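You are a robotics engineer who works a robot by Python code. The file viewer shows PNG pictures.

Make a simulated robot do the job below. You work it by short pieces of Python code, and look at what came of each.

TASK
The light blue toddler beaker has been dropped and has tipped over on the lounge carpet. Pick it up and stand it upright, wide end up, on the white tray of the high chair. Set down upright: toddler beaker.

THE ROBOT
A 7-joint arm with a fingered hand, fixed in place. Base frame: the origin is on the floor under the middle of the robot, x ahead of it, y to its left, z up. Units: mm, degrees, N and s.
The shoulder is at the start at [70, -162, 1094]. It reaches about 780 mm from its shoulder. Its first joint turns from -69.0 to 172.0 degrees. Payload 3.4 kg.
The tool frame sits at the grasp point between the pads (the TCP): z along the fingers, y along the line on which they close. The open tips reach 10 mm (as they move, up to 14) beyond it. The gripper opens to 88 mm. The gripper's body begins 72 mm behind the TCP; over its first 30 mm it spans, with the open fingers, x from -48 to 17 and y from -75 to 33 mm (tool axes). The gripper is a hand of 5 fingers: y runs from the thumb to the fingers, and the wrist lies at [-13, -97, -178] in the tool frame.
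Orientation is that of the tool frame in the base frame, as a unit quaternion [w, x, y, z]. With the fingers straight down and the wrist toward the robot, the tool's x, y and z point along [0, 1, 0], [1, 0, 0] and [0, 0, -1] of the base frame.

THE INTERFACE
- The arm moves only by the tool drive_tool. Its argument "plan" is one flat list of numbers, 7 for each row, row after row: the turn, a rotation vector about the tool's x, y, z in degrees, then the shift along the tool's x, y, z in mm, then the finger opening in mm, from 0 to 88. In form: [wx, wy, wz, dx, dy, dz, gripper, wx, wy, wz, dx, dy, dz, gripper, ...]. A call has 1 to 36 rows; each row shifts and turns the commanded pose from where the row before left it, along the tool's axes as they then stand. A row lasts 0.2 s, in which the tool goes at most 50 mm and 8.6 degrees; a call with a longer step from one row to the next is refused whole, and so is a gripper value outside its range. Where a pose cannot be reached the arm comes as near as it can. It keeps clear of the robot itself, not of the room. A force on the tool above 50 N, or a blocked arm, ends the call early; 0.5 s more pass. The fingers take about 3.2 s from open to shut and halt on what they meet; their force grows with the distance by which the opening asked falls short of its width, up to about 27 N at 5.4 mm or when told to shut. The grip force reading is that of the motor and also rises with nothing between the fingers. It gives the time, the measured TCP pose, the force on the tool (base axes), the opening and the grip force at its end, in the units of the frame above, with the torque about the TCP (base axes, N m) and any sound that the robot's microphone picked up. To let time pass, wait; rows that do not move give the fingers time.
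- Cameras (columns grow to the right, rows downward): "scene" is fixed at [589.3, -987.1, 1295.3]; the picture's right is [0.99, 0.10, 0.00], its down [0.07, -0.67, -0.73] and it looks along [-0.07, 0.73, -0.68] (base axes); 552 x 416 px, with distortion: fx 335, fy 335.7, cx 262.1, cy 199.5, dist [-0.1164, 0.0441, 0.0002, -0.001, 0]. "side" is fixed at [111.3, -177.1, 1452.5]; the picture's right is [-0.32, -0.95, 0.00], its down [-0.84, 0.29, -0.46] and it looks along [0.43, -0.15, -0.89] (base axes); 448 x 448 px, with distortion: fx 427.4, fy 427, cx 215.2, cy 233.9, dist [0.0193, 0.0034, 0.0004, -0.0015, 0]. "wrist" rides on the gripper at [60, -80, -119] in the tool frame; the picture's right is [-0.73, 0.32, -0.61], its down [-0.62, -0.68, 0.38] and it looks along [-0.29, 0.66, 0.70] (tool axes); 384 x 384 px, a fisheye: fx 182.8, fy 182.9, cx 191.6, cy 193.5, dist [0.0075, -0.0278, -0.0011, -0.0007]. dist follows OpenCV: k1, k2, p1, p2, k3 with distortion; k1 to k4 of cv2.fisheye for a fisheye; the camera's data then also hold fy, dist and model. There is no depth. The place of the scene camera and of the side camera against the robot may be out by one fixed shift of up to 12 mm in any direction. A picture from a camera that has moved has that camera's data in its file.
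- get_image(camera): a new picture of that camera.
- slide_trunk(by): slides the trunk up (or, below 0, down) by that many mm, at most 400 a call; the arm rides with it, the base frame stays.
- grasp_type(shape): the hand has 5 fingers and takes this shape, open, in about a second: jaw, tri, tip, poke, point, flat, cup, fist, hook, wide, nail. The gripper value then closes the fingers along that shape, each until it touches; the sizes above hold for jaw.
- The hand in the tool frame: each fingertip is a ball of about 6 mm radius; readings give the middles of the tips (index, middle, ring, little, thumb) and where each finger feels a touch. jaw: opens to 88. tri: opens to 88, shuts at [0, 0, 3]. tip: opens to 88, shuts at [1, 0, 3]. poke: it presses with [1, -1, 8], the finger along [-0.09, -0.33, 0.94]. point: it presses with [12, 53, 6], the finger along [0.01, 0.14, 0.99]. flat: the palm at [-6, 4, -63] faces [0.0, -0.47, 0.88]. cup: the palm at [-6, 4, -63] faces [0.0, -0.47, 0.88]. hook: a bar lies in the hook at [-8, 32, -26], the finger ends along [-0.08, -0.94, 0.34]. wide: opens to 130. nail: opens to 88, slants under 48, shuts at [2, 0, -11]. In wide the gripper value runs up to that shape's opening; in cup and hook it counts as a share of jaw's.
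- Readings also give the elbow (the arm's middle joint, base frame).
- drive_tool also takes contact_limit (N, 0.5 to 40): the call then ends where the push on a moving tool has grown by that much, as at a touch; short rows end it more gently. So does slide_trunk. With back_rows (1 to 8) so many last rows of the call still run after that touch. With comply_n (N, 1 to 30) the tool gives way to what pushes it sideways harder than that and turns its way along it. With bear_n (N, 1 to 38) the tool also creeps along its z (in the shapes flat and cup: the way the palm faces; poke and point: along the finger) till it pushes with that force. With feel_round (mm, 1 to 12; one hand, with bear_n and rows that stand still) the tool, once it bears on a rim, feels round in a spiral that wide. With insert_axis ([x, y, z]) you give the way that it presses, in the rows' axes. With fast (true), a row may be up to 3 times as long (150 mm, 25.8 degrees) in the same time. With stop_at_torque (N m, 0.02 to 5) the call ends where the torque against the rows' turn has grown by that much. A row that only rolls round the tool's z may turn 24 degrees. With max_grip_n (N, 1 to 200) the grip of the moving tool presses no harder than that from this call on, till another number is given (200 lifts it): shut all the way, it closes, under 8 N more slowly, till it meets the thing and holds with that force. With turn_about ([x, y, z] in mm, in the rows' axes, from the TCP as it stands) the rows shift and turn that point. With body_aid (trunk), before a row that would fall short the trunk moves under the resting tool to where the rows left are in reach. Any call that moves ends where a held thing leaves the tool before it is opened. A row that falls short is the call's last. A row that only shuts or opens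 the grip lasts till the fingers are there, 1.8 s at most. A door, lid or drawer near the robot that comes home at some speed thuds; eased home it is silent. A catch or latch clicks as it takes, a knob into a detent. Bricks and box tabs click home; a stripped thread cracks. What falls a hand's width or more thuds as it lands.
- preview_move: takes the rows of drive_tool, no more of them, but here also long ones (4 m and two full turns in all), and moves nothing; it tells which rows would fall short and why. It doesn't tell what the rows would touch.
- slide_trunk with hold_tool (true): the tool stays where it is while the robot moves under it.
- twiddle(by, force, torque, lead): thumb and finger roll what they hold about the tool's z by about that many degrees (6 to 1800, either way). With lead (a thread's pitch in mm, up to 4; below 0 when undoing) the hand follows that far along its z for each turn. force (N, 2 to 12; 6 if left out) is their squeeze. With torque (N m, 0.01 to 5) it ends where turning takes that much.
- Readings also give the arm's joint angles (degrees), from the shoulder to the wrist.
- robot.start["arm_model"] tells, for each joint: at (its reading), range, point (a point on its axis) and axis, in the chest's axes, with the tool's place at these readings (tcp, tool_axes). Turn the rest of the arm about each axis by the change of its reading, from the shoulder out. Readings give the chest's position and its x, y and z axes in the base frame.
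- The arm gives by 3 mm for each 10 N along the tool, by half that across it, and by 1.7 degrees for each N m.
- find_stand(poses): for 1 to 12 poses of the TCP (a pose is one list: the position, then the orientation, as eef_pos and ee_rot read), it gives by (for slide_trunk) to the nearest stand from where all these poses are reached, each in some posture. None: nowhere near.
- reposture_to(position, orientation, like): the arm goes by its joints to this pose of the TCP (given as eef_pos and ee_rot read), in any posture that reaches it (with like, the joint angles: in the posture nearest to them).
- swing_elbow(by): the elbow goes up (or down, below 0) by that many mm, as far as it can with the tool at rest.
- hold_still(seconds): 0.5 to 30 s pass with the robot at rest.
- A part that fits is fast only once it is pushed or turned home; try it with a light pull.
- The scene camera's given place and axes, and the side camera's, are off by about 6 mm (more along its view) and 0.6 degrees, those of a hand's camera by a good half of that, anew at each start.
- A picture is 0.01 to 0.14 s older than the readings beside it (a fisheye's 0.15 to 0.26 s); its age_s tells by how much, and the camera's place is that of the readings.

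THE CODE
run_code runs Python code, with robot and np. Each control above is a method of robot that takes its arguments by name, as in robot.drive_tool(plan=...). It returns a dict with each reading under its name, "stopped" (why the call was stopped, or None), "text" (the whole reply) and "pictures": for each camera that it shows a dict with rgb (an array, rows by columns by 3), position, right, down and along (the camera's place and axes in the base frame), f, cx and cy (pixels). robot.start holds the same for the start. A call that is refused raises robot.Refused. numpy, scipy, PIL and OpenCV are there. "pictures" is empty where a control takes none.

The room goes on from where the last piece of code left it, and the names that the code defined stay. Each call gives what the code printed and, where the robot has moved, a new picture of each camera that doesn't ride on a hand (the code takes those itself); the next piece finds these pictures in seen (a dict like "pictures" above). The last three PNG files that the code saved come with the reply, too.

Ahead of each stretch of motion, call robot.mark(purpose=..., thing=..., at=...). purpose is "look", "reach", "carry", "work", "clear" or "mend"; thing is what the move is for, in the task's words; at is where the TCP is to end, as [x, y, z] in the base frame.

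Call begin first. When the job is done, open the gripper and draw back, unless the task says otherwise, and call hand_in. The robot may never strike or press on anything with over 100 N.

Request:
begin()

```text
The code runs in /workdir/runs/start0.
clock: 0.0
eef_pos: [317.4, -445.9, 933.4]
ee_rot: [0.0, 0.707, 0.707, 0.0]
wrist_force: [-0.4, 0.2, 0.2]
wrist_torque: [0.01, 0.03, 0.01]
grip_width: 87.9
grasp_force: 0.0
shape: jaw
fingertips: [[5.8, 48.9, 2.0], [-9.1, 50.7, 3.1], [-22.3, 49.6, 0.3], [-36.4, 47.8, -16.4], [0.0, -49.3, 0.6]]
joint angles: [-44.4, 60.5, 69.1, 121.4, 79.2, -80.9, 3.4]
elbow: [-14.3, -445.2, 995.0]
trunk travel left (down, up): [-581.0, 359.0]
chest position: [-0.0, -2.3, 1094.4]
chest axes: [[1.0, 0.0004, 0.0004], [-0.0004, 1.0, 0.0025], [-0.0004, -0.0025, 1.0]]
at 0 s; pictures: scene, side
```

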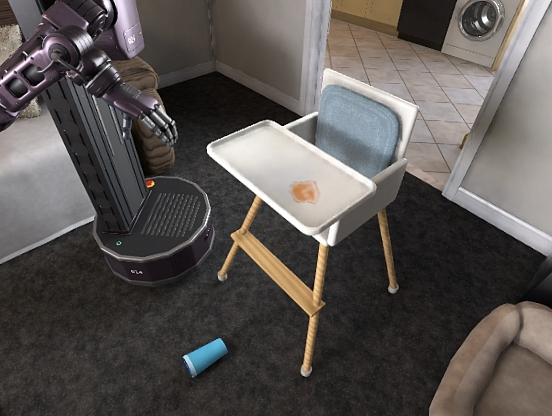

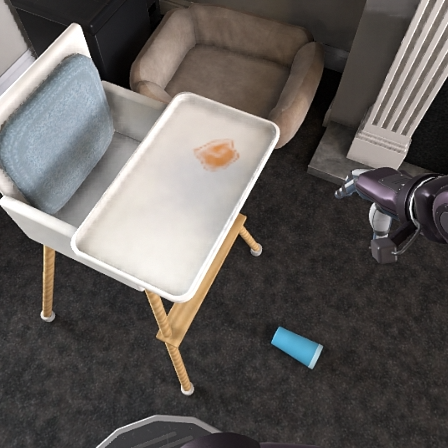

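```python
import numpy as np, cv2
from PIL import Image
s=robot.start
for k,v in s.items():
    if k not in('pictures',): print(k,':',v)
P=s['pictures']
for n,p in P.items():
    print(n,{k:v for k,v in p.items() if k!='rgb'})
def crop(p,x0,y0,x1,y1,sc,name):
    im=Image.fromarray(p['rgb'][y0:y1,x0:x1]).resize(((x1-x0)*sc,(y1-y0)*sc),Image.BICUBIC); im.save(name)
crop(P['scene'],170,320,250,390,12,'a.png')
crop(P['side'],260,315,335,380,12,'b.png')
w=robot.get_image(camera='wrist')
print({k:v for k,v in w.items() if k!='pictures'})
wp=w['pictures']['wrist']
print({k:v for k,v in wp.items() if k!='rgb'})
crop(wp,0,0,384,384,2,'c.png')
```

```text
stopped : None
text : clock: 0.0
eef_pos: [317.4, -445.9, 933.4]
ee_rot: [0.0, 0.707, 0.707, 0.0]
wrist_force: [-0.4, 0.2, 0.2]
wrist_torque: [0.01, 0.03, 0.01]
grip_width: 87.9
grasp_force: 0.0
shape: jaw
fingertips: [[5.8, 48.9, 2.0], [-9.1, 50.7, 3.1], [-22.3, 49.6, 0.3], [-36.4, 47.8, -16.4], [0.0, -49.3, 0.6]]
joint angles: [-44.4, 60.5, 69.1, 121.4, 79.2, -80.9, 3.4]
elbow: [-14.3, -445.2, 995.0]
trunk travel left (down, up): [-581.0, 359.0]
chest position: [-0.0, -2.3, 1094.4]
chest axes: [[1.0, 0.0004, 0.0004], [-0.0004, 1.0, 0.0025], [-0.0004, -0.0025, 1.0]]
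clock : 0.0
eef_pos : [317.4, -445.9, 933.4]
ee_rot : [0.0, 0.707, 0.707, 0.0]
wrist_force : [-0.4, 0.2, 0.2]
wrist_torque : [0.01, 0.03, 0.01]
grip_width : 87.9
grasp_force : 0.0
shape : jaw
fingertips : [[5.8, 48.9, 2.0], [-9.1, 50.7, 3.1], [-22.3, 49.6, 0.3], [-36.4, 47.8, -16.4], [0.0, -49.3, 0.6]]
joint angles : [-44.4, 60.5, 69.1, 121.4, 79.2, -80.9, 3.4]
elbow : [-14.3, -445.2, 995.0]
trunk travel left (down, up) : [-581.0, 359.0]
chest position : [-0.0, -2.3, 1094.4]
chest axes : [[1.0, 0.0004, 0.0004], [-0.0004, 1.0, 0.0025], [-0.0004, -0.0025, 1.0]]
arm_model : {'at': [-44.37, 60.54, 69.08, 121.4, 79.22, -80.89, 3.41], 'range': [[-66.0, 170.0], [-23.0, 147.0], [-147.0, 147.0], [2.0, 144.0], [-164.0, 164.0], [-81.0, 81.0], [-172.0, 172.0]], 'point': [[70.5, -92.4, 0.2], [70.5, -158.9, 0.4], [38.6, -239.7, -32.0], [-12.3, -441.3, -98.0], [65.3, -464.0, -62.7], [222.0, -452.9, 20.0], [255.1, -453.1, -24.0]], 'axis': [[0.0, -1.0, 0.0025], [-0.7145, 0.0018, 0.6996], [-0.3441, -0.8716, -0.3492], [-0.4499, -0.1734, 0.8761], [0.8827, 0.0627, 0.4657], [0.0492, -0.9979, 0.0412], [0.6012, -0.0034, -0.7991]], 'slides': [False, False, False, False, False, False, False], 'tcp': [318.7, -441.1, -158.0], 'tool_axes': [[-0.0016, 1.0, -0.0054], [1.0, 0.0016, -0.0008], [-0.0008, -0.0054, -1.0]]}
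scene {'position': array([ 589.3, -987.1, 1295.3]), 'right': array([0.9948, 0.1019, 0.    ]), 'down': array([ 0.0691, -0.6746, -0.735 ]), 'along': array([-0.0749,  0.7311, -0.6781]), 'f': 335.0, 'cx': 262.1, 'cy': 199.5, 'fy': 335.7, 'dist': array([-0.1164,  0.0441,  0.0002, -0.001 ,  0.    ]), 'model': 'radial', 'age_s': 0.047}
wrist {'position': array([ 239.1, -385.5, 1052.7]), 'right': array([ 0.3239, -0.7243,  0.6086]), 'down': array([-0.6793, -0.6259, -0.3833]), 'along': array([ 0.6585, -0.2894, -0.6947]), 'f': 182.8, 'cx': 191.6, 'cy': 193.5, 'fy': 182.9, 'dist': array([ 0.0075, -0.0278, -0.0011, -0.0007]), 'model': 'fisheye', 'age_s': 0.226}
side {'position': array([ 111.3, -177.1, 1452.5]), 'right': array([-0.3232, -0.9463,  0.    ]), 'down': array([-0.8406,  0.2871, -0.4593]), 'along': array([ 0.4346, -0.1484, -0.8883]), 'f': 427.4, 'cx': 215.2, 'cy': 233.9, 'fy': 427.0, 'dist': array([ 0.0193,  0.0034,  0.0004, -0.0015,  0.    ]), 'model': 'radial', 'age_s': 0.026}
{'stopped': None, 'text': 'taken', 'taken': ''}
{'position': array([ 239.1, -385.5, 1052.7]), 'right': array([ 0.3239, -0.7243,  0.6086]), 'down': array([-0.6793, -0.6259, -0.3833]), 'along': array([ 0.6585, -0.2894, -0.6947]), 'f': 182.8, 'cx': 191.6, 'cy': 193.5, 'fy': 182.9, 'dist': array([ 0.0075, -0.0278, -0.0011, -0.0007]), 'model': 'fisheye', 'age_s': 0.226}
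at 0 s; pictures: a.png, b.png, c.png
```

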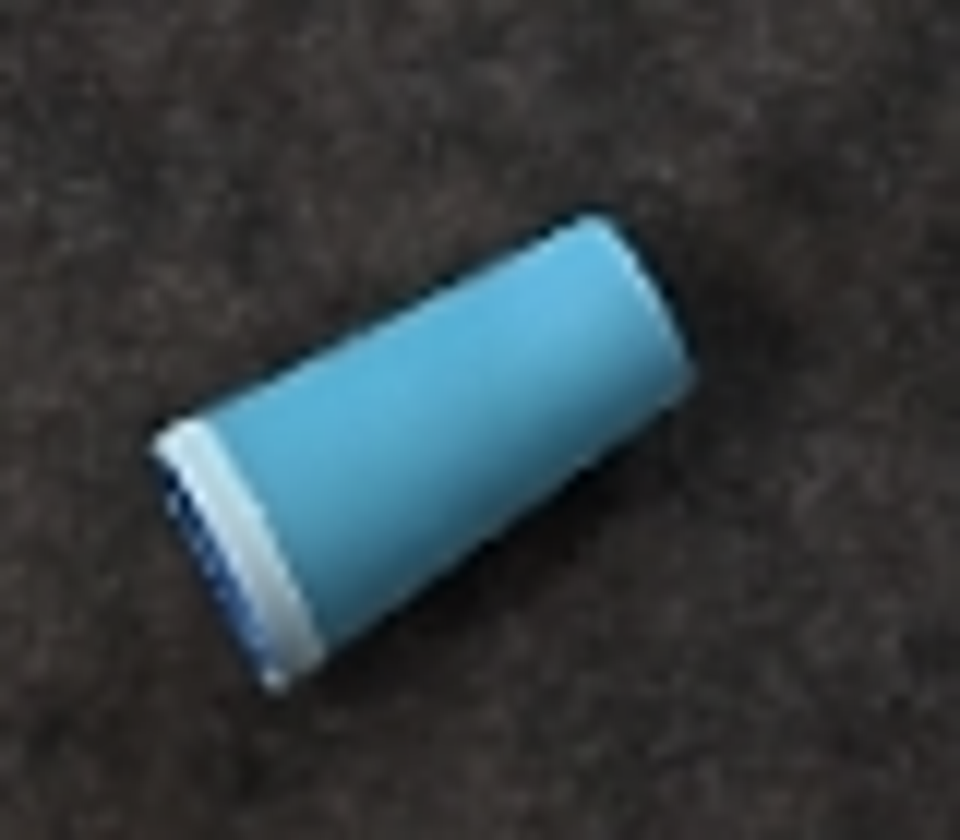

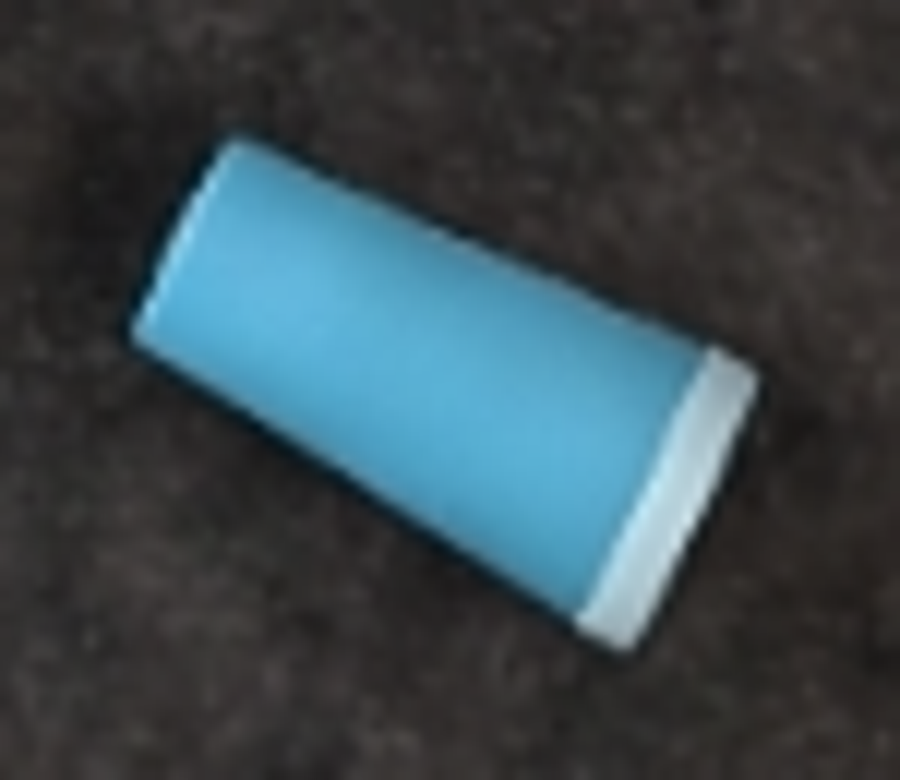

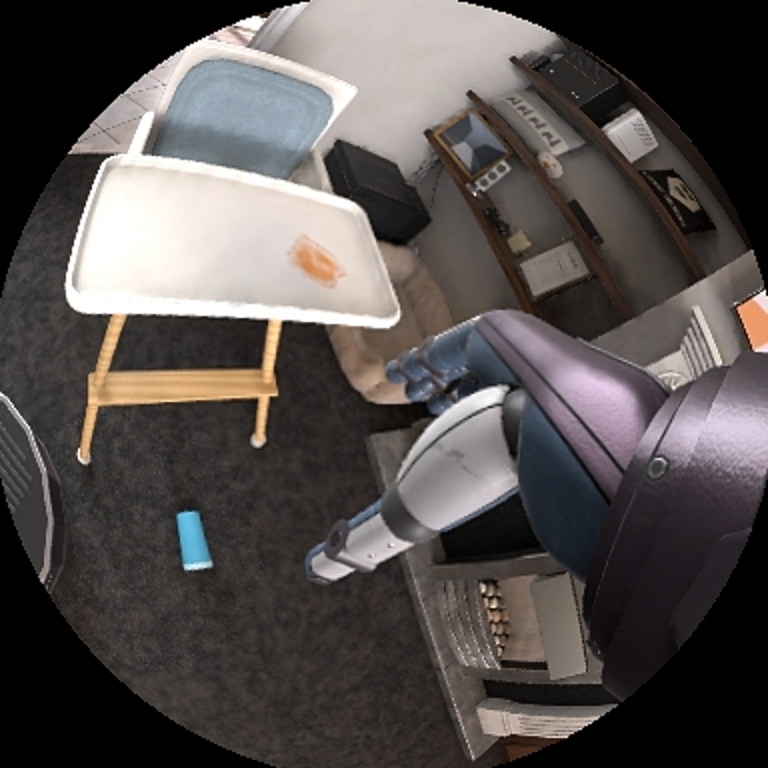

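```python
from scipy.spatial.transform import Rotation as Rot
from scipy.optimize import least_squares, minimize
P0=dict(P); P0['wrist']=wp
def Kof(p): return np.array([[p['f'],0,p['cx']],[0,p['fy'],p['cy']],[0,0,1.]])
def Rof(p): return np.array([p['right'],p['down'],p['along']],float)
def proj(p,X):
    X=np.atleast_2d(np.array(X,float)); C=(X-p['position'])@Rof(p).T
    if p['model']=='fisheye':
        r=np.hypot(C[:,0],C[:,1]); th=np.arctan2(r,C[:,2]); k=p['dist']
        td=th*(1+k[0]*th**2+k[1]*th**4+k[2]*th**6+k[3]*th**8)
        return np.c_[p['f']*td*C[:,0]/np.maximum(r,1e-9)+p['cx'],p['fy']*td*C[:,1]/np.maximum(r,1e-9)+p['cy']]
    return cv2.projectPoints(C,np.zeros(3),np.zeros(3),Kof(p),np.array(p['dist'],float))[0][:,0]
def ray(p,uv):
    uv=np.array(uv,float).reshape(1,1,2)
    if p['model']=='fisheye':
        x=(uv[0,0,0]-p['cx'])/p['f']; y=(uv[0,0,1]-p['cy'])/p['fy']; td=np.hypot(x,y); th=td;k=p['dist']
        for i in range(30): th=td/(1+k[0]*th**2+k[1]*th**4+k[2]*th**6+k[3]*th**8)
        d=np.array([np.sin(th)*x/td,np.sin(th)*y/td,np.cos(th)])
    else:
        n=cv2.undistortPoints(uv,Kof(p),np.array(p['dist'],float))[0,0]; d=np.r_[n,1]
    d=d@Rof(p); return np.array(p['position'],float),d/np.linalg.norm(d)
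def onz(p,uv,z):
    o,d=ray(p,uv); return o+d*(z-o[2])/d[2]
def tri(obs):
    A=np.zeros((3,3));b=np.zeros(3);rs=[ray(p,uv) for p,uv in obs]
    for o,d in rs:
        M=np.eye(3)-np.outer(d,d);A+=M;b+=M@o
    X=np.linalg.solve(A,b)
    return X,[round(float(np.linalg.norm(np.cross(X-o,d))),1) for o,d in rs]
np.set_printoptions(precision=1,suppress=True)
def c2(u,v,x0,y0,sc): return (x0+(u+.5)/sc-.5,y0+(v+.5)/sc-.5)
sc_,sd_,wr_=P0['scene'],P0['side'],P0['wrist']
print('wide',tri([(sc_,c2(213,567,170,320,12)),(sd_,c2(696,515,260,315,12)),(wr_,c2(198,568,0,0,2))]))
print('narrow',tri([(sc_,c2(648,296,170,320,12)),(sd_,c2(183,235,260,315,12)),(wr_,c2(188,513,0,0,2))]))
for z in (35,):
  print(onz(sc_,c2(213,567,170,320,12),40),onz(sd_,c2(696,515,260,315,12),40),onz(wr_,c2(198,568,0,0,2),40))
  print(onz(sc_,c2(648,296,170,320,12),30),onz(sd_,c2(183,235,260,315,12),30),onz(wr_,c2(188,513,0,0,2),30))
print(np.linalg.norm(onz(sd_,c2(762,376,260,315,12),40)-onz(sd_,c2(630,654,260,315,12),40)),np.linalg.norm(onz(sd_,c2(235,133,260,315,12),30)-onz(sd_,c2(132,338,260,315,12),30)))
crop(sc_,190,60,430,260,4,'a.png')
crop(sd_,50,70,300,320,4,'b.png')
crop(wr_,20,60,220,180,5,'c.png')
```

```text
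wide (array([ 273.6, -564. ,   58.6]), [1.7, 12.6, 12.8])
narrow (array([ 386.8, -466.1,   58.3]), [3.3, 11.0, 9.5])
[ 270.3 -558.8   40. ] [ 270.  -580.8   40. ] [ 279. -555.   40.]
[ 385.6 -454.4   30. ] [ 386.3 -481.3   30. ] [ 393.9 -459.    30. ]
85.22077457577194 65.69475502792497
at 0 s; pictures: a.png, b.png, c.png
```

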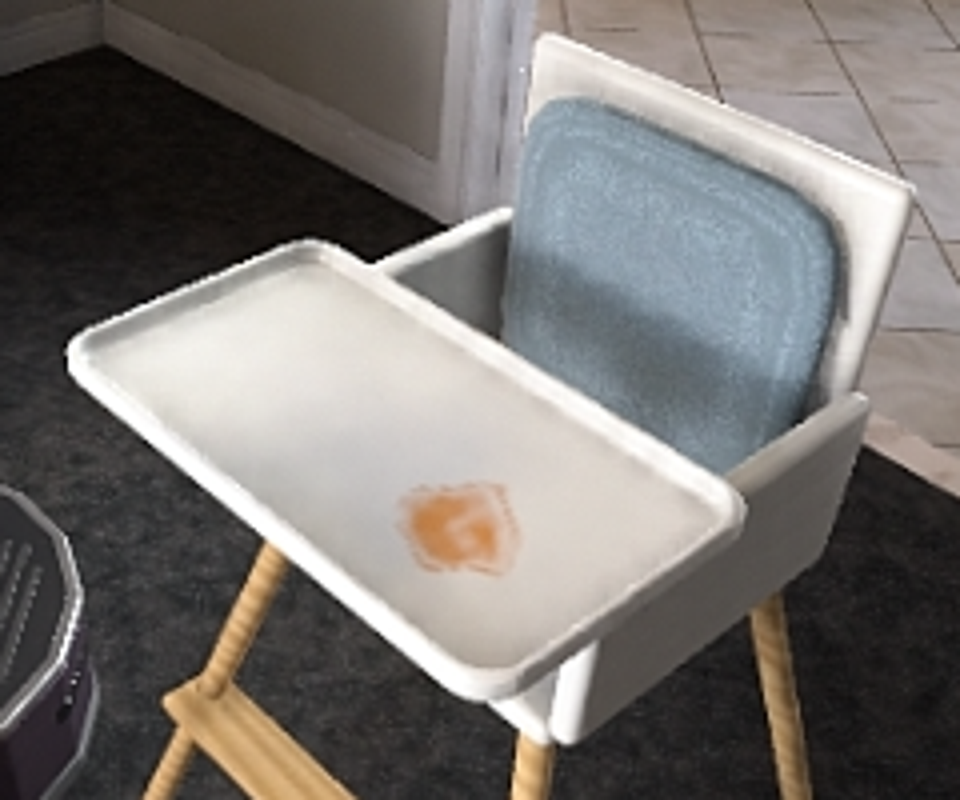

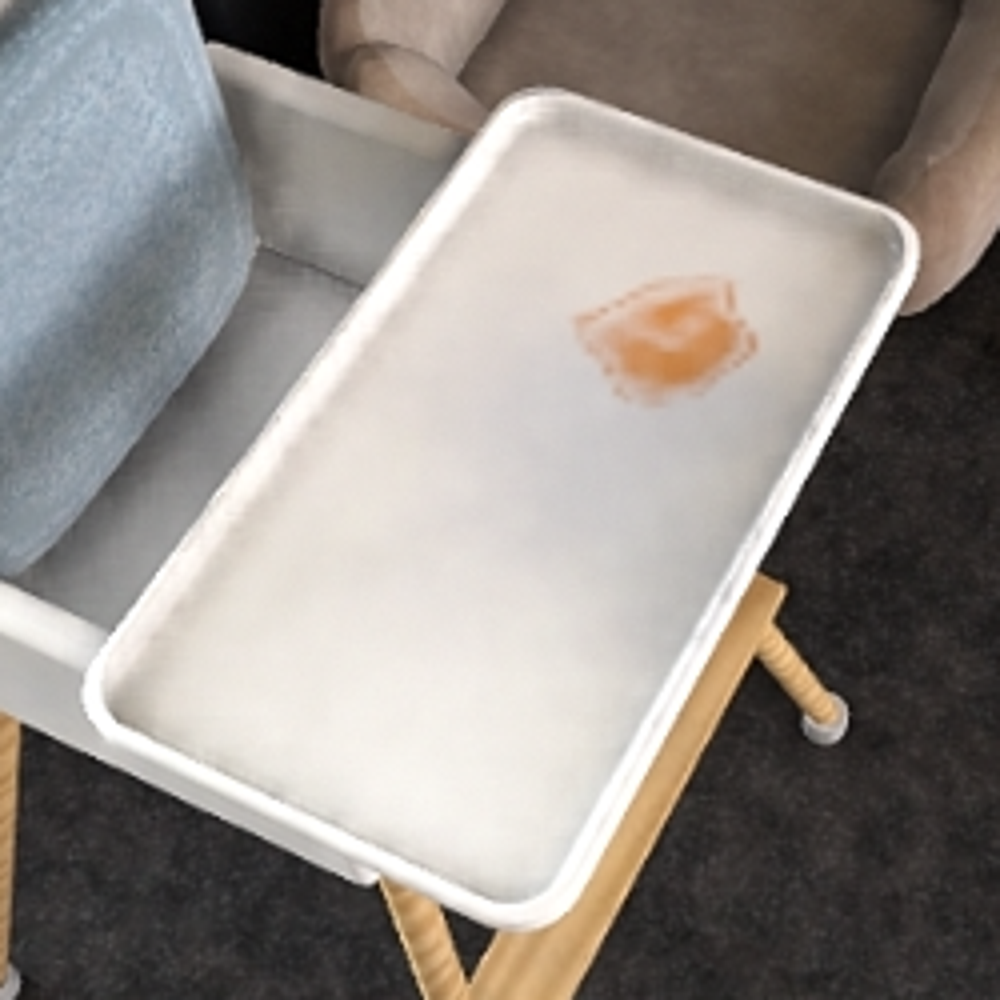

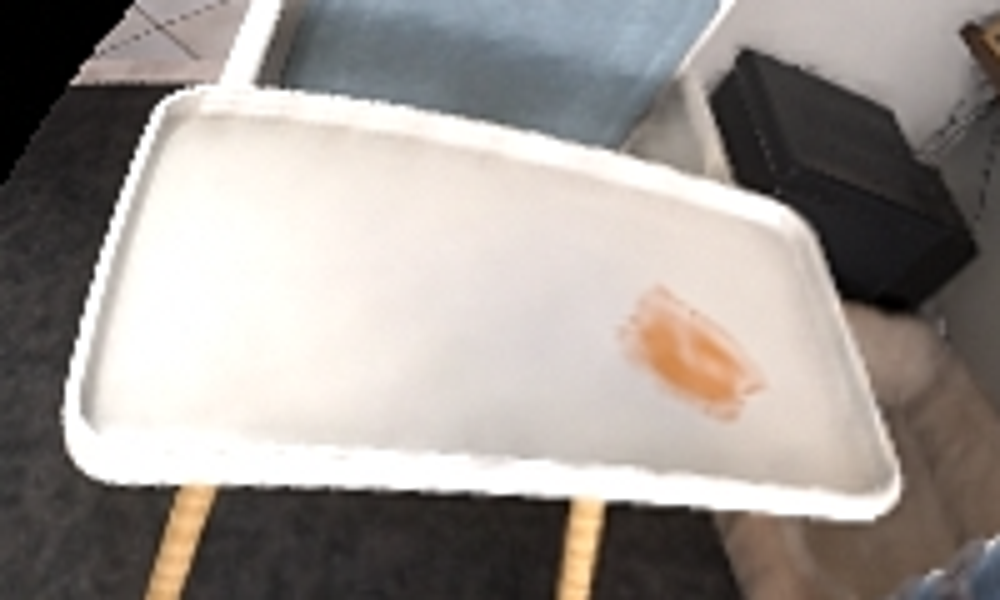

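```python
A=lambda u,v:(sc_,c2(u,v,190,60,4)); B=lambda u,v:(sd_,c2(u,v,50,70,4)); C=lambda u,v:(wr_,c2(u,v,20,60,5))
print('stain',tri([A(462,528),B(680,330),C(695,350)]))
print('FL',tri([A(74,347),B(545,915),C(80,445)]))
print('FR',tri([A(490,680),B(905,225),C(888,497)]))
print('BL',tri([A(310,243),B(95,712),C(175,97)]))
print('BR',tri([A(738,505),B(530,97),C(797,213)]))
print('footL',tri([(sc_,(222,277)),(sd_,(187,390)),(wr_,(41.5,228.3))]))
print('footR',tri([(sc_,(305.5,372)),(sd_,(256,250)),(wr_,(129,220))]))
def pose(r): 
    q=r['ee_rot']; return np.array(r['eef_pos'],float),Rot.from_quat([q[1],q[2],q[3],q[0]]).as_matrix()
p0,R0=pose(s)
tips=np.array(s['fingertips'])@R0.T+p0
def show(p,box,sc,name,pts=(),lines=()):
    x0,y0,x1,y1=box
    im=np.array(Image.fromarray(p['rgb'][y0:y1,x0:x1]).resize(((x1-x0)*sc,(y1-y0)*sc),Image.BICUBIC))
    f=lambda X:((proj(p,X)-[x0,y0]+.5)*sc-.5)
    for X in pts:
        u=f(X)[0]; cv2.circle(im,(int(u[0]),int(u[1])),3,(255,0,0),-1)
    for L in lines:
        cv2.polylines(im,[f(L).astype(np.int32)],False,(255,255,0),1,cv2.LINE_AA)
    Image.fromarray(im).save(name)
show(sc_,(110,80,200,170),10,'a.png',tips)
show(sd_,(320,150,420,270),8,'b.png',tips)
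show(wr_,(130,140,290,310),5,'c.png',tips)
```

```text
stain (array([ 630.2, -356.9,  747.8]), [1.9, 7.7, 8.3])
FL (array([ 352. , -204.9,  760.5]), [2.1, 2.5, 0.6])
FR (array([ 647.8, -489.3,  753.3]), [1.1, 9.6, 9.6])
BL (array([507.7, -44.2, 759.9]), [3.1, 1.6, 2.7])
BR (array([ 802.1, -330.9,  758. ]), [2.4, 5.6, 5.8])
footL (array([ 320.2, -146.1,   27.3]), [2.5, 9.4, 9.1])
footR (array([ 700.1, -526.6,   28.4]), [2.2, 9.6, 10.1])
at 0 s; pictures: a.png, b.png, c.png
```

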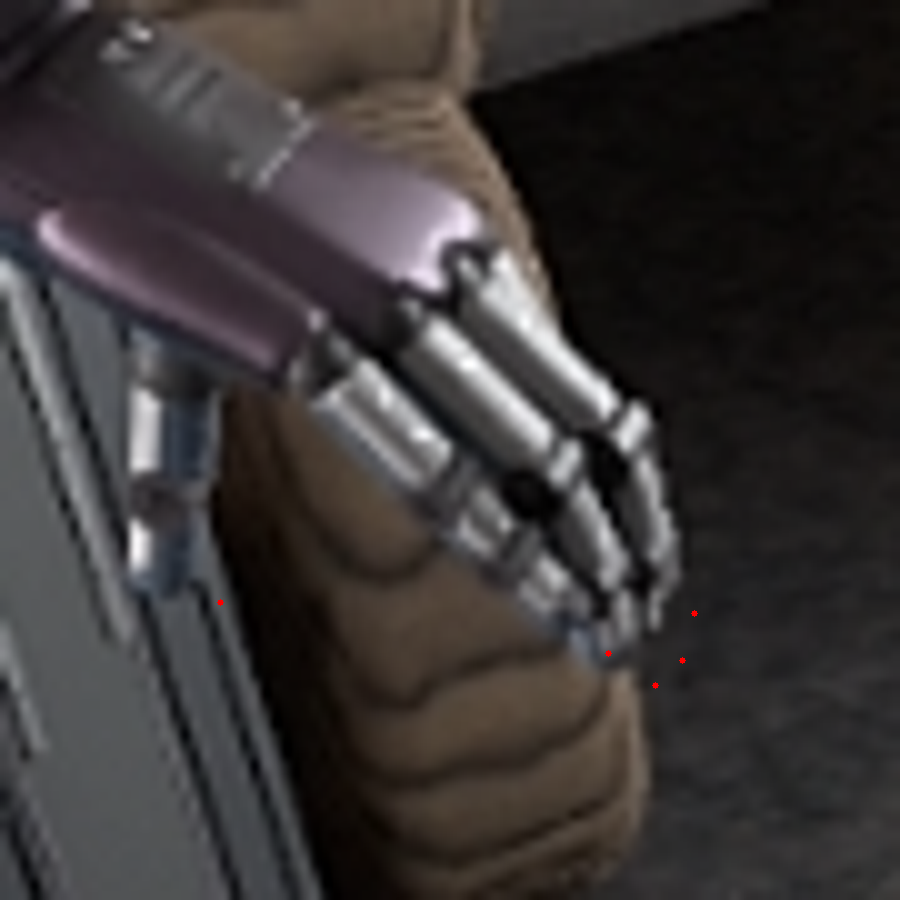

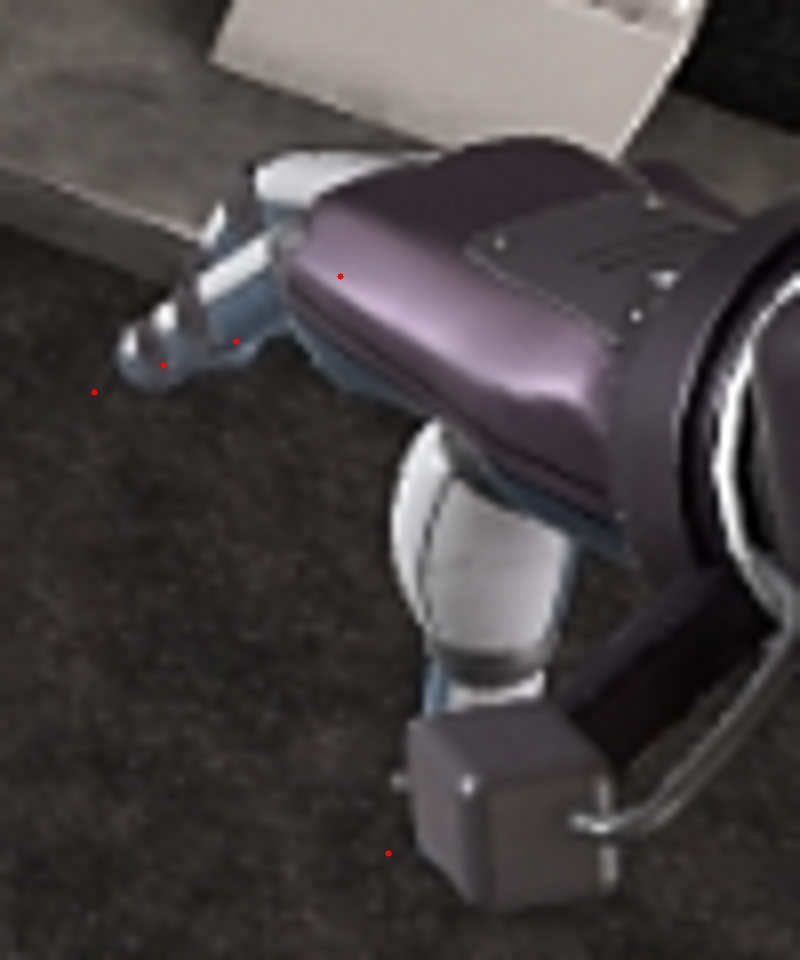

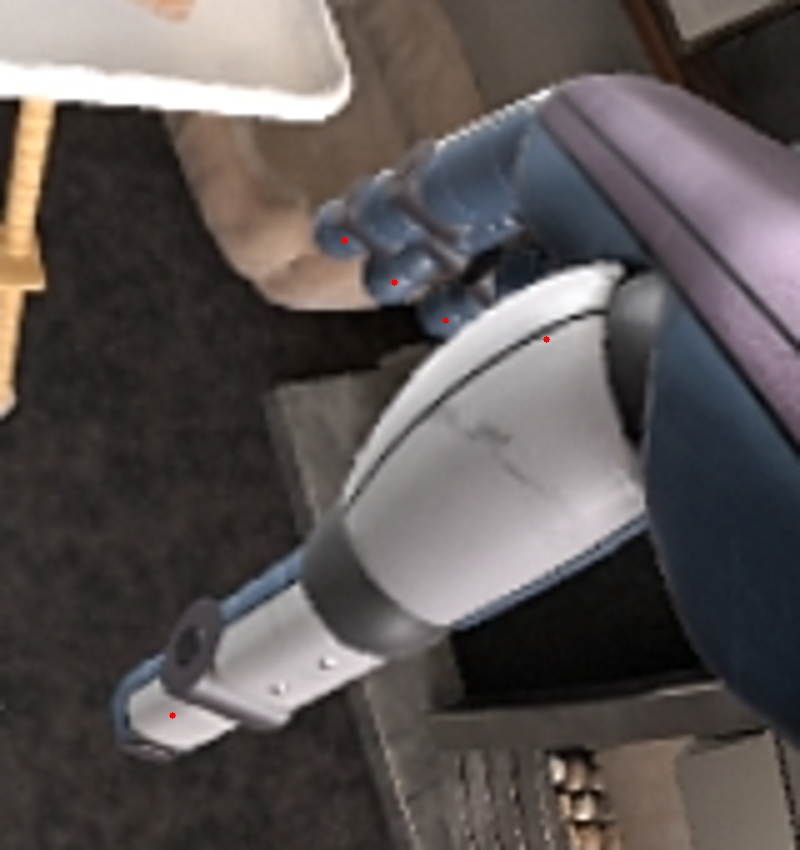

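```python
cams={'sc':sc_,'sd':sd_,'wr':wr_}
def adj(p,x):
    q=dict(p); Rr=Rot.from_rotvec(np.radians(x[3:6])).as_matrix()
    q['position']=np.array(p['position'])+x[:3]
    for k in('right','down','along'): q[k]=Rr@np.array(p[k])
    return q
a=lambda u,v:('sc',c2(u,v,190,60,4)); b=lambda u,v:('sd',c2(u,v,50,70,4)); c=lambda u,v:('wr',c2(u,v,20,60,5))
feat={'stain':[a(462,528),b(680,330),c(695,350)],
'FL':[a(74,347),b(545,915),c(80,445)],'FR':[a(490,680),b(905,225),c(888,497)],'BL':[a(310,243),b(95,712),c(175,97)],'BR':[a(738,505),b(530,97),c(797,213)],
'footL':[('sc',(222,277)),('sd',(187,390)),('wr',(41.5,228.3))],'footR':[('sc',(305.5,372)),('sd',(256,250)),('wr',(129,220))],
'wide':[('sc',c2(213,567,170,320,12)),('sd',c2(696,515,260,315,12)),('wr',c2(198,568,0,0,2))],
'narrow':[('sc',c2(648,296,170,320,12)),('sd',c2(183,235,260,315,12)),('wr',c2(188,513,0,0,2))]}
sig={'stain':1,'FL':2,'FR':2,'BL':2,'BR':2,'footL':.8,'footR':.8,'wide':.5,'narrow':.5}
known=[(tips[4],'sc',c2(163,570,110,80,10),1),(tips[2],'sc',c2(612,645,110,80,10),1.5),(tips[0],'sd',c2(152,365,320,150,8),1),(tips[1],'sd',c2(225,342,320,150,8),1.5),
(tips[0],'wr',c2(342,232,130,140,5),1.5),(tips[1],'wr',c2(392,278,130,140,5),1.5),(tips[2],'wr',c2(443,316,130,140,5),1.5),(tips[4],'wr',c2(162,712,130,140,5),2)]
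names=list(feat)
X0=np.concatenate([tri([(cams[n],uv) for n,uv in feat[k]])[0] for k in names])
def res(x):
    cs={n:adj(cams[n],x[6*i:6*i+6]) for i,n in enumerate(cams)}
    r=[x[0:3]/7,x[3:6]/.45,x[6:9]/7,x[9:12]/.45,x[12:15]/2.5,x[15:18]/.3]
    for j,k in enumerate(names):
        X=x[18+3*j:21+3*j]
        for n,uv in feat[k]: r.append((proj(cs[n],X)[0]-uv)/sig[k])
        if k=='wide': r.append([(X[2]-43)/5])
        if k=='narrow': r.append([(X[2]-33)/5])
    for X,n,uv,sg in known: r.append((proj(cs[n],X)[0]-uv)/sg)
    return np.concatenate(r)
sol=least_squares(res,np.r_[np.zeros(18),X0]); x=sol.x
print(sol.cost*2,len(sol.fun)); print(np.round(x[:18].reshape(3,6),2).tolist())
cov=np.linalg.inv(sol.jac.T@sol.jac); sd=np.sqrt(np.diag(cov))
F={}
for j,k in enumerate(names): F[k]=x[18+3*j:21+3*j]; print(k,F[k],sd[18+3*j:21+3*j])
dx={n:x[6*i:6*i+6] for i,n in enumerate(cams)}
CA={n:adj(cams[n],dx[n]) for n in cams}
```

```text
16.59200907897894 90
[[5.79, 2.79, -7.53, -0.2, 0.1, -0.21], [-0.31, 3.04, -7.74, 0.55, -0.33, 0.05], [0.12, -1.1, -0.33, -0.18, 0.07, -0.06]]
stain [ 639.3 -354.1  736.5] [3.  2.2 3.3]
FL [ 357.7 -196.5  744.6] [3.2 3.6 5.8]
FR [ 655.8 -487.9  744.5] [4.3 3.5 4.8]
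BL [516.7 -32.2 745. ] [4.7 4.9 6.5]
BR [ 812.4 -327.5  747.1] [5.8 4.1 5.7]
footL [ 325.  -135.    -3.4] [4.1 4.5 8.7]
footR [ 710.3 -523.5    3.9] [4.6 4.2 8.1]
wide [ 277.3 -561.2   39.6] [3.5 3.6 4. ]
narrow [ 392.4 -461.6   34.1] [3.5 3.5 4. ]
at 0 s; pictures: none, as the robot has not moved
```

```python
from scipy.spatial import ConvexHull
from scipy import ndimage as ndi
def cone_pts(W,N,rw,rn,n=72):
    ax=(W-N)/np.linalg.norm(W-N); u=np.cross(ax,[0.01,0.02,1.]); 
    if np.linalg.norm(u)<.3: u=np.cross(ax,[1,0,0.])
    u/=np.linalg.norm(u); v=np.cross(ax,u)
    t=np.linspace(0,2*np.pi,n+1)[:,None]; cir=np.cos(t)*u+np.sin(t)*v
    return W+rw*cir,N+rn*cir
def outline(p,box,sc=8,thr=None):
    x0,y0,x1,y1=box
    im=np.array(Image.fromarray(p['rgb'][y0:y1,x0:x1]).resize(((x1-x0)*sc,(y1-y0)*sc),Image.BICUBIC)).astype(float)
    m=im[...,2]>thr
    lab,n=ndi.label(m); i=np.argmax(np.bincount(lab.ravel())[1:])+1
    cs=max(cv2.findContours((lab==i).astype(np.uint8),cv2.RETR_EXTERNAL,cv2.CHAIN_APPROX_NONE)[0],key=len)
    h=cv2.convexHull(cs); mm=np.zeros(m.shape,np.uint8); cv2.fillConvexPoly(mm,h,1)
    cs=max(cv2.findContours(mm,cv2.RETR_EXTERNAL,cv2.CHAIN_APPROX_NONE)[0],key=len)[::sc,0]
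    return (cs+.5)/sc-.5+[x0,y0]
def hulld(p,pts3,pts2):
    h=ConvexHull(proj(p,pts3)); return (pts2@h.equations[:,:2].T+h.equations[:,2]).max(1)
outs={'sc':outline(sc_,(170,320,250,390),thr=90),'sd':outline(sd_,(260,315,335,380),thr=115),'wr':outline(wr_,(80,245,115,295),thr=130)}
def lying(y):
    cx,cy,yaw,L,rw,rn,z0=y
    al=np.arctan2(rw-rn,L); h=np.array([np.cos(np.radians(yaw)),np.sin(np.radians(yaw)),0])
    ax=h*np.cos(al)+np.array([0,0,np.sin(al)])
    Cc=np.array([cx,cy,z0+(rw+rn)/2*np.cos(al)])
    return Cc+ax*L/2,Cc-ax*L/2,rw,rn
def rr(y):
    pts=np.vstack(cone_pts(*lying(y)))
    return np.concatenate([hulld(CA[n],pts,outs[n]) for n in outs]+[[y[6]/2]])
so=least_squares(rr,[335,-511,221,152,42,32,0],loss='soft_l1'); print(so.x,np.std(so.fun)); yb=so.x
W,N,rw,rn=lying(yb); print(W,N)
show(CA['sc'],(170,320,250,390),10,'a.png',lines=cone_pts(W,N,rw,rn))
show(CA['sd'],(260,315,335,380),10,'b.png',lines=cone_pts(W,N,rw,rn))
show(CA['wr'],(70,240,130,300),10,'c.png',lines=cone_pts(W,N,rw,rn))
```

```text
[ 334.  -510.9  221.2  151.6   41.7   31.     1.5] 0.17872726941319766
[ 277.1 -560.7   43.1] [ 390.9 -461.2   32.5]
at 0 s; pictures: a.png, b.png, c.png
```

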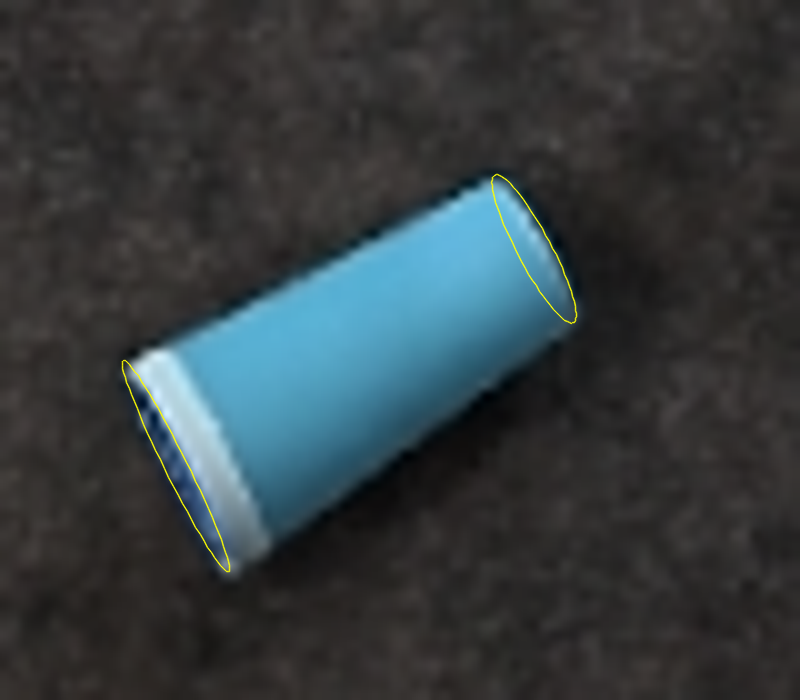

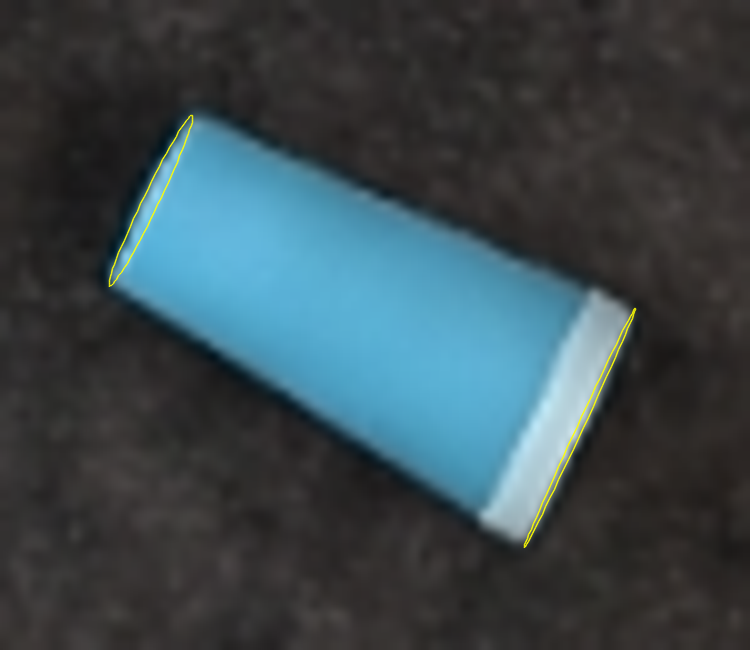

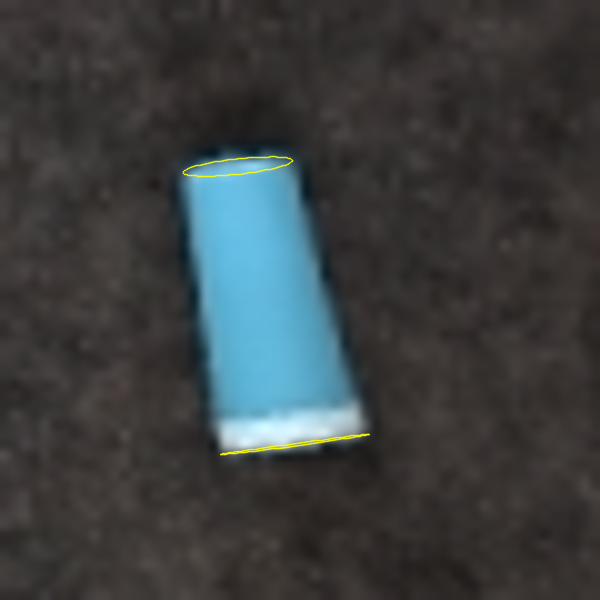

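```python
am=s['arm_model']; q0=np.array(am['at']); rng=np.array(am['range']); PT=np.array(am['point']); AX=np.array(am['axis']); AX/=np.linalg.norm(AX,axis=1)[:,None]
CH=np.array(s['chest position']); CR=np.array(s['chest axes']).T
def fk(q,tz=0):
    R=np.eye(3);t=np.zeros(3);pts=[]
    for i in range(7):
        pts.append(R@PT[i]+t)
        Ri=cv2.Rodrigues(AX[i]*np.radians(q[i]-q0[i]))[0]
        t=t+R@(PT[i]-Ri@PT[i]);R=R@Ri
    o=CH+[0,0,tz]
    return CR@(R@np.array(am['tcp'])+t)+o,CR@R@np.array(am['tool_axes']).T,np.array(pts)@CR.T+o
def ik(p,R,tz,qi,wm=0.02,wq=0.0):
    mid=rng.mean(1);hf=(rng[:,1]-rng[:,0])/2
    def f(q):
        pp,RR,_=fk(q,tz)
        return np.r_[pp-p,np.degrees(Rot.from_matrix(RR@R.T).as_rotvec())*3,wm*50*((q-mid)/hf)**3,wq*(q-qi)]
    so=least_squares(f,np.clip(qi,rng[:,0]+.01,rng[:,1]-.01),bounds=(rng[:,0],rng[:,1]),max_nfev=80)
    return so.x,np.linalg.norm(so.fun[:6])
print(fk(q0)[2])
print('sofa',onz(CA['sc'],(0,263),0),onz(CA['sc'],(93,221),0))
print('hearth',onz(CA['sd'],(308,172),0),onz(CA['sd'],(340,184),0),onz(CA['wr'],(234,380),0))
print('footrest',tri([(CA['sc'],(231,235)),(CA['sd'],(176,347))]),tri([(CA['sc'],(311,316)),(CA['sd'],(246,216))]))
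print('base',onz(CA['sc'],(160,287),0),onz(CA['sc'],(200,268),0), onz(CA['sd'],(200,420),200),onz(CA['sc'],(185,246),200))
def Rx(a): return Rot.from_euler('x',a,degrees=True).as_matrix()
def Ry(a): return Rot.from_euler('y',a,degrees=True).as_matrix()
def Rz(a): return Rot.from_euler('z',a,degrees=True).as_matrix()
def graspR(W,N,sgn,roll,tilt):
    ax=(W-N)/np.linalg.norm(W-N); x=sgn*ax; z=np.array([0,0,-1.]); z-=x*(x@z); z/=np.linalg.norm(z)
    return np.c_[x,np.cross(z,x),z]@Rx(roll)@Ry(-sgn*tilt)
ax=(W-N)/np.linalg.norm(W-N)
for sgn,rolls in((1,(10,15,20,25)),(-1,(0,))):
  for roll in rolls:
    for tilt in (0,15):
      R=graspR(W,N,sgn,roll,tilt); p=N+ax*85+R[:,2]*4
      for tz in(-570,):
        best=None
        for qi in (q0,[0,40,0,60,0,-40,0],[0,60,80,60,-80,40,0],[0,60,80,60,80,40,-100],[0,60,80,60,-80,-40,100]):
            q,e=ik(p,R,tz,np.array(qi,float))
            if e<2 or qi is q0: print(sgn,roll,tilt,tz,q,round(e,1),'elb',fk(q,tz)[2][3],'wr',fk(q,tz)[2][5])
```

```text
[[  70.5  -94.7 1094.4]
 [  70.6 -161.2 1094.4]
 [  38.7 -241.9 1061.8]
 [ -12.1 -443.4  995.3]
 [  65.5 -466.1 1030.6]
 [ 222.2 -455.2 1113.4]
 [ 255.3 -455.2 1069.4]]
sofa [-788.3 -187.6    0. ] [-440.6  136.6    0. ]
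hearth [ 973.8 -853.9    0. ] [ 877.3 -950.8    0. ] [ -178.9 -1995.7     0. ]
footrest (array([ 390. , -147.2,  308.8]), [0.2, 0.2]) (array([ 697.4, -460.7,  314.6]), [1.4, 1.4])
base [  58.2 -220.1    0. ] [214.1 -99.    0. ] [ 211.1 -151.3  200. ] [ 185.  -133.9  200. ]
1 10 0 -570 [  45.8   48.2  -84.5   14.7  111.7  -81.  -172. ] 7.8 elb [ 235.2 -372.6  367.9] wr [ 382.5 -540.5  229.8]
1 10 15 -570 [  27.8   56.9  -43.9   34.5   94.6  -81.  -172. ] 18.8 elb [ 175.4 -409.1  370. ] wr [ 347.2 -555.7  236. ]
1 15 0 -570 [  45.2   53.8  -86.1   27.   111.8  -74.9 -165.7] 0.0 elb [ 217.9 -393.5  380.8] wr [ 378.6 -536.3  230.1]
1 15 0 -570 [  45.2   53.8  -86.1   27.   111.8  -74.9 -165.7] 0.0 elb [ 217.9 -393.5  380.8] wr [ 378.6 -536.3  230.1]
1 15 0 -570 [  50.    53.5 -102.9   27.   -54.9   72.    12.6] 0.0 elb [ 224.3 -393.   386.9] wr [ 378.6 -536.3  230.1]
1 15 0 -570 [ 55.8  31.6 125.3  27.   79.6  77.7 -14. ] 0.0 elb [ 268.8 -342.9  369.7] wr [ 378.6 -536.3  230.1]
1 15 0 -570 [ 54.7  31.  121.   27.  -95.5 -79.  165.8] 0.0 elb [ 268.  -341.3  366.8] wr [ 378.6 -536.3  230.1]
1 15 15 -570 [  23.3   57.1  -36.5   38.1   90.2  -79.2 -172. ] 10.2 elb [ 163.7 -411.4  366.4] wr [ 341.5 -553.8  235.8]
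1 15 15 -570 [ 44.8  54.8 -97.4  21.  -42.7  74.1  -7.2] 0.1 elb [ 209.7 -397.4  379.1] wr [ 344.8 -566.8  230.7]
1 15 15 -570 [ 44.8  54.8 -97.4  21.  -42.7  74.1  -7.2] 0.1 elb [ 209.7 -397.4  379.1] wr [ 344.8 -566.8  230.7]
1 15 15 -570 [ 52.7  38.8 134.8  21.   83.1  81.  -26.3] 0.1 elb [ 239.8 -370.6  370.1] wr [ 344.8 -566.8  230.7]
1 15 15 -570 [ 52.7  38.8 134.7  21.1 -96.8 -81.  153.7] 0.1 elb [ 239.9 -370.5  370.1] wr [ 344.8 -566.7  230.7]
1 20 0 -570 [  43.    60.7  -84.2   43.1  106.8  -66.8 -156.3] 0.0 elb [ 192.7 -416.8  397.8] wr [ 367.6 -523.4  233.6]
1 20 0 -570 [  43.    60.7  -84.2   43.1  106.8  -66.8 -156.3] 0.0 elb [ 192.7 -416.8  397.8] wr [ 367.6 -523.4  233.6]
1 20 0 -570 [ 49.   60.7 -97.7  43.1 -64.6  63.5  22.3] 0.0 elb [ 201.  -416.7  406.2] wr [ 367.6 -523.4  233.6]
1 20 0 -570 [ 60.8  25.9 125.9  43.1  81.1  70.  -23.3] 0.0 elb [ 296.3 -316.8  379.1] wr [ 367.6 -523.4  233.6]
1 20 0 -570 [ 59.5  25.1 122.3  43.1 -94.8 -71.7 156.5] 0.0 elb [ 295.1 -313.8  374.1] wr [ 367.6 -523.4  233.6]
1 20 15 -570 [  19.4   58.6  -34.5   42.6   90.5  -75.2 -172. ] 2.3 elb [ 150.9 -416.5  367.5] wr [ 333.5 -551.1  235.2]
1 20 15 -570 [ 42.8  63.6 -91.3  40.4 -51.3  62.5   1.1] 0.0 elb [ 181.  -425.1  404.3] wr [ 334.  -554.1  234.3]
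1 20 15 -570 [ 38.1  63.4 -80.7  40.4 -58.3  64.5   2.7] 0.0 elb [ 175.1 -424.9  398.6] wr [ 334.  -554.1  234.3]
1 20 15 -570 [ 59.9  32.6 132.6  40.4  85.7  74.4 -38.7] 0.0 elb [ 276.3 -345.4  382.9] wr [ 334.  -554.   234.3]
1 20 15 -570 [ 59.   32.  130.1  40.4 -91.4 -75.6 141.3] 0.0 elb [ 275.9 -343.2  379.7] wr [ 334.  -554.   234.3]
1 25 0 -570 [  39.7   64.8  -80.8   53.1  100.5  -60.6 -148.9] 0.0 elb [ 174.6 -428.7  406.5] wr [ 356.4 -510.3  235.6]
1 25 0 -570 [  39.7   64.8  -80.8   53.1  100.5  -60.6 -148.9] 0.0 elb [ 174.6 -428.7  406.6] wr [ 356.4 -510.3  235.6]
1 25 0 -570 [ 36.7  64.5 -75.1  53.1 -82.5  62.2  31.3] 0.0 elb [ 170.8 -428.2  402.2] wr [ 356.4 -510.4  235.6]
1 25 0 -570 [ 62.4  21.6 124.1  53.1  87.6  64.9 -30.4] 0.0 elb [ 310.1 -296.7  381.1] wr [ 356.4 -510.3  235.6]
1 25 0 -570 [ 61.2  20.9 121.6  53.1 -89.5 -66.5 149.6] 0.0 elb [ 308.8 -293.8  376.2] wr [ 356.4 -510.3  235.6]
1 25 15 -570 [  22.7   65.8  -55.2   51.   104.7  -61.7 -169.5] 0.0 elb [ 142.7 -433.4  394.1] wr [ 322.9 -541.1  236.3]
1 25 15 -570 [ 37.5  68.  -83.3  51.  -59.6  55.    7.1] 0.0 elb [ 159.7 -437.   413.8] wr [ 322.9 -541.1  236.3]
1 25 15 -570 [ 26.2  66.7 -62.3  51.  -71.2  59.8   9.8] 0.0 elb [ 146.8 -434.8  399.6] wr [ 322.9 -541.1  236.3]
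1 25 15 -570 [ 62.9  29.  131.6  51.   90.6  69.4 -47.1] 0.0 elb [ 293.3 -329.7  389.2] wr [ 322.9 -541.1  236.3]
1 25 15 -570 [ 62.   28.3 129.6  51.  -87.1 -70.6 132.9] 0.0 elb [ 292.9 -327.1  385.5] wr [ 322.9 -541.1  236.3]
-1 0 0 -570 [-18.7  44.    8.4  83.9  13.6 -49.3  53.5] 0.0 elb [  27.  -378.8  307.6] wr [ 262.9 -444.4  212.7]
-1 0 0 -570 [-19.4  49.1   2.4  84.   14.2 -47.8  61.2] 0.0 elb [  30.6 -395.4  324.8] wr [ 262.9 -444.4  212.7]
-1 0 0 -570 [-16.8  61.5 -15.9  84.   14.7 -44.1  81. ] 0.0 elb [  52.3 -429.   368.8] wr [ 262.9 -444.4  212.7]
-1 0 0 -570 [-17.   37.8  15.4  83.9  12.4 -51.   44.1] 0.0 elb [  27.  -356.4  287.2] wr [ 262.9 -444.4  212.7]
-1 0 15 -570 [-17.9  31.9  27.9  80.4  31.6 -42.   26. ] 0.0 elb [  16.  -336.   273.9] wr [ 229.  -474.1  206.7]
-1 0 15 -570 [-17.9  31.9  27.9  80.4  31.6 -42.   26. ] 0.0 elb [  16.  -336.   273.9] wr [ 229.  -474.1  206.7]
-1 0 15 -570 [-25.7  58.   -3.7  80.4  22.5 -26.5  76.2] 0.0 elb [  24.5 -422.1  363. ] wr [ 229.  -474.1  206.7]
-1 0 15 -570 [-17.9  31.9  27.9  80.4  31.6 -42.   26. ] 0.0 elb [  16.  -336.   273.9] wr [ 229.  -474.1  206.7]
at 0 s; pictures: none, as the robot has not moved
```

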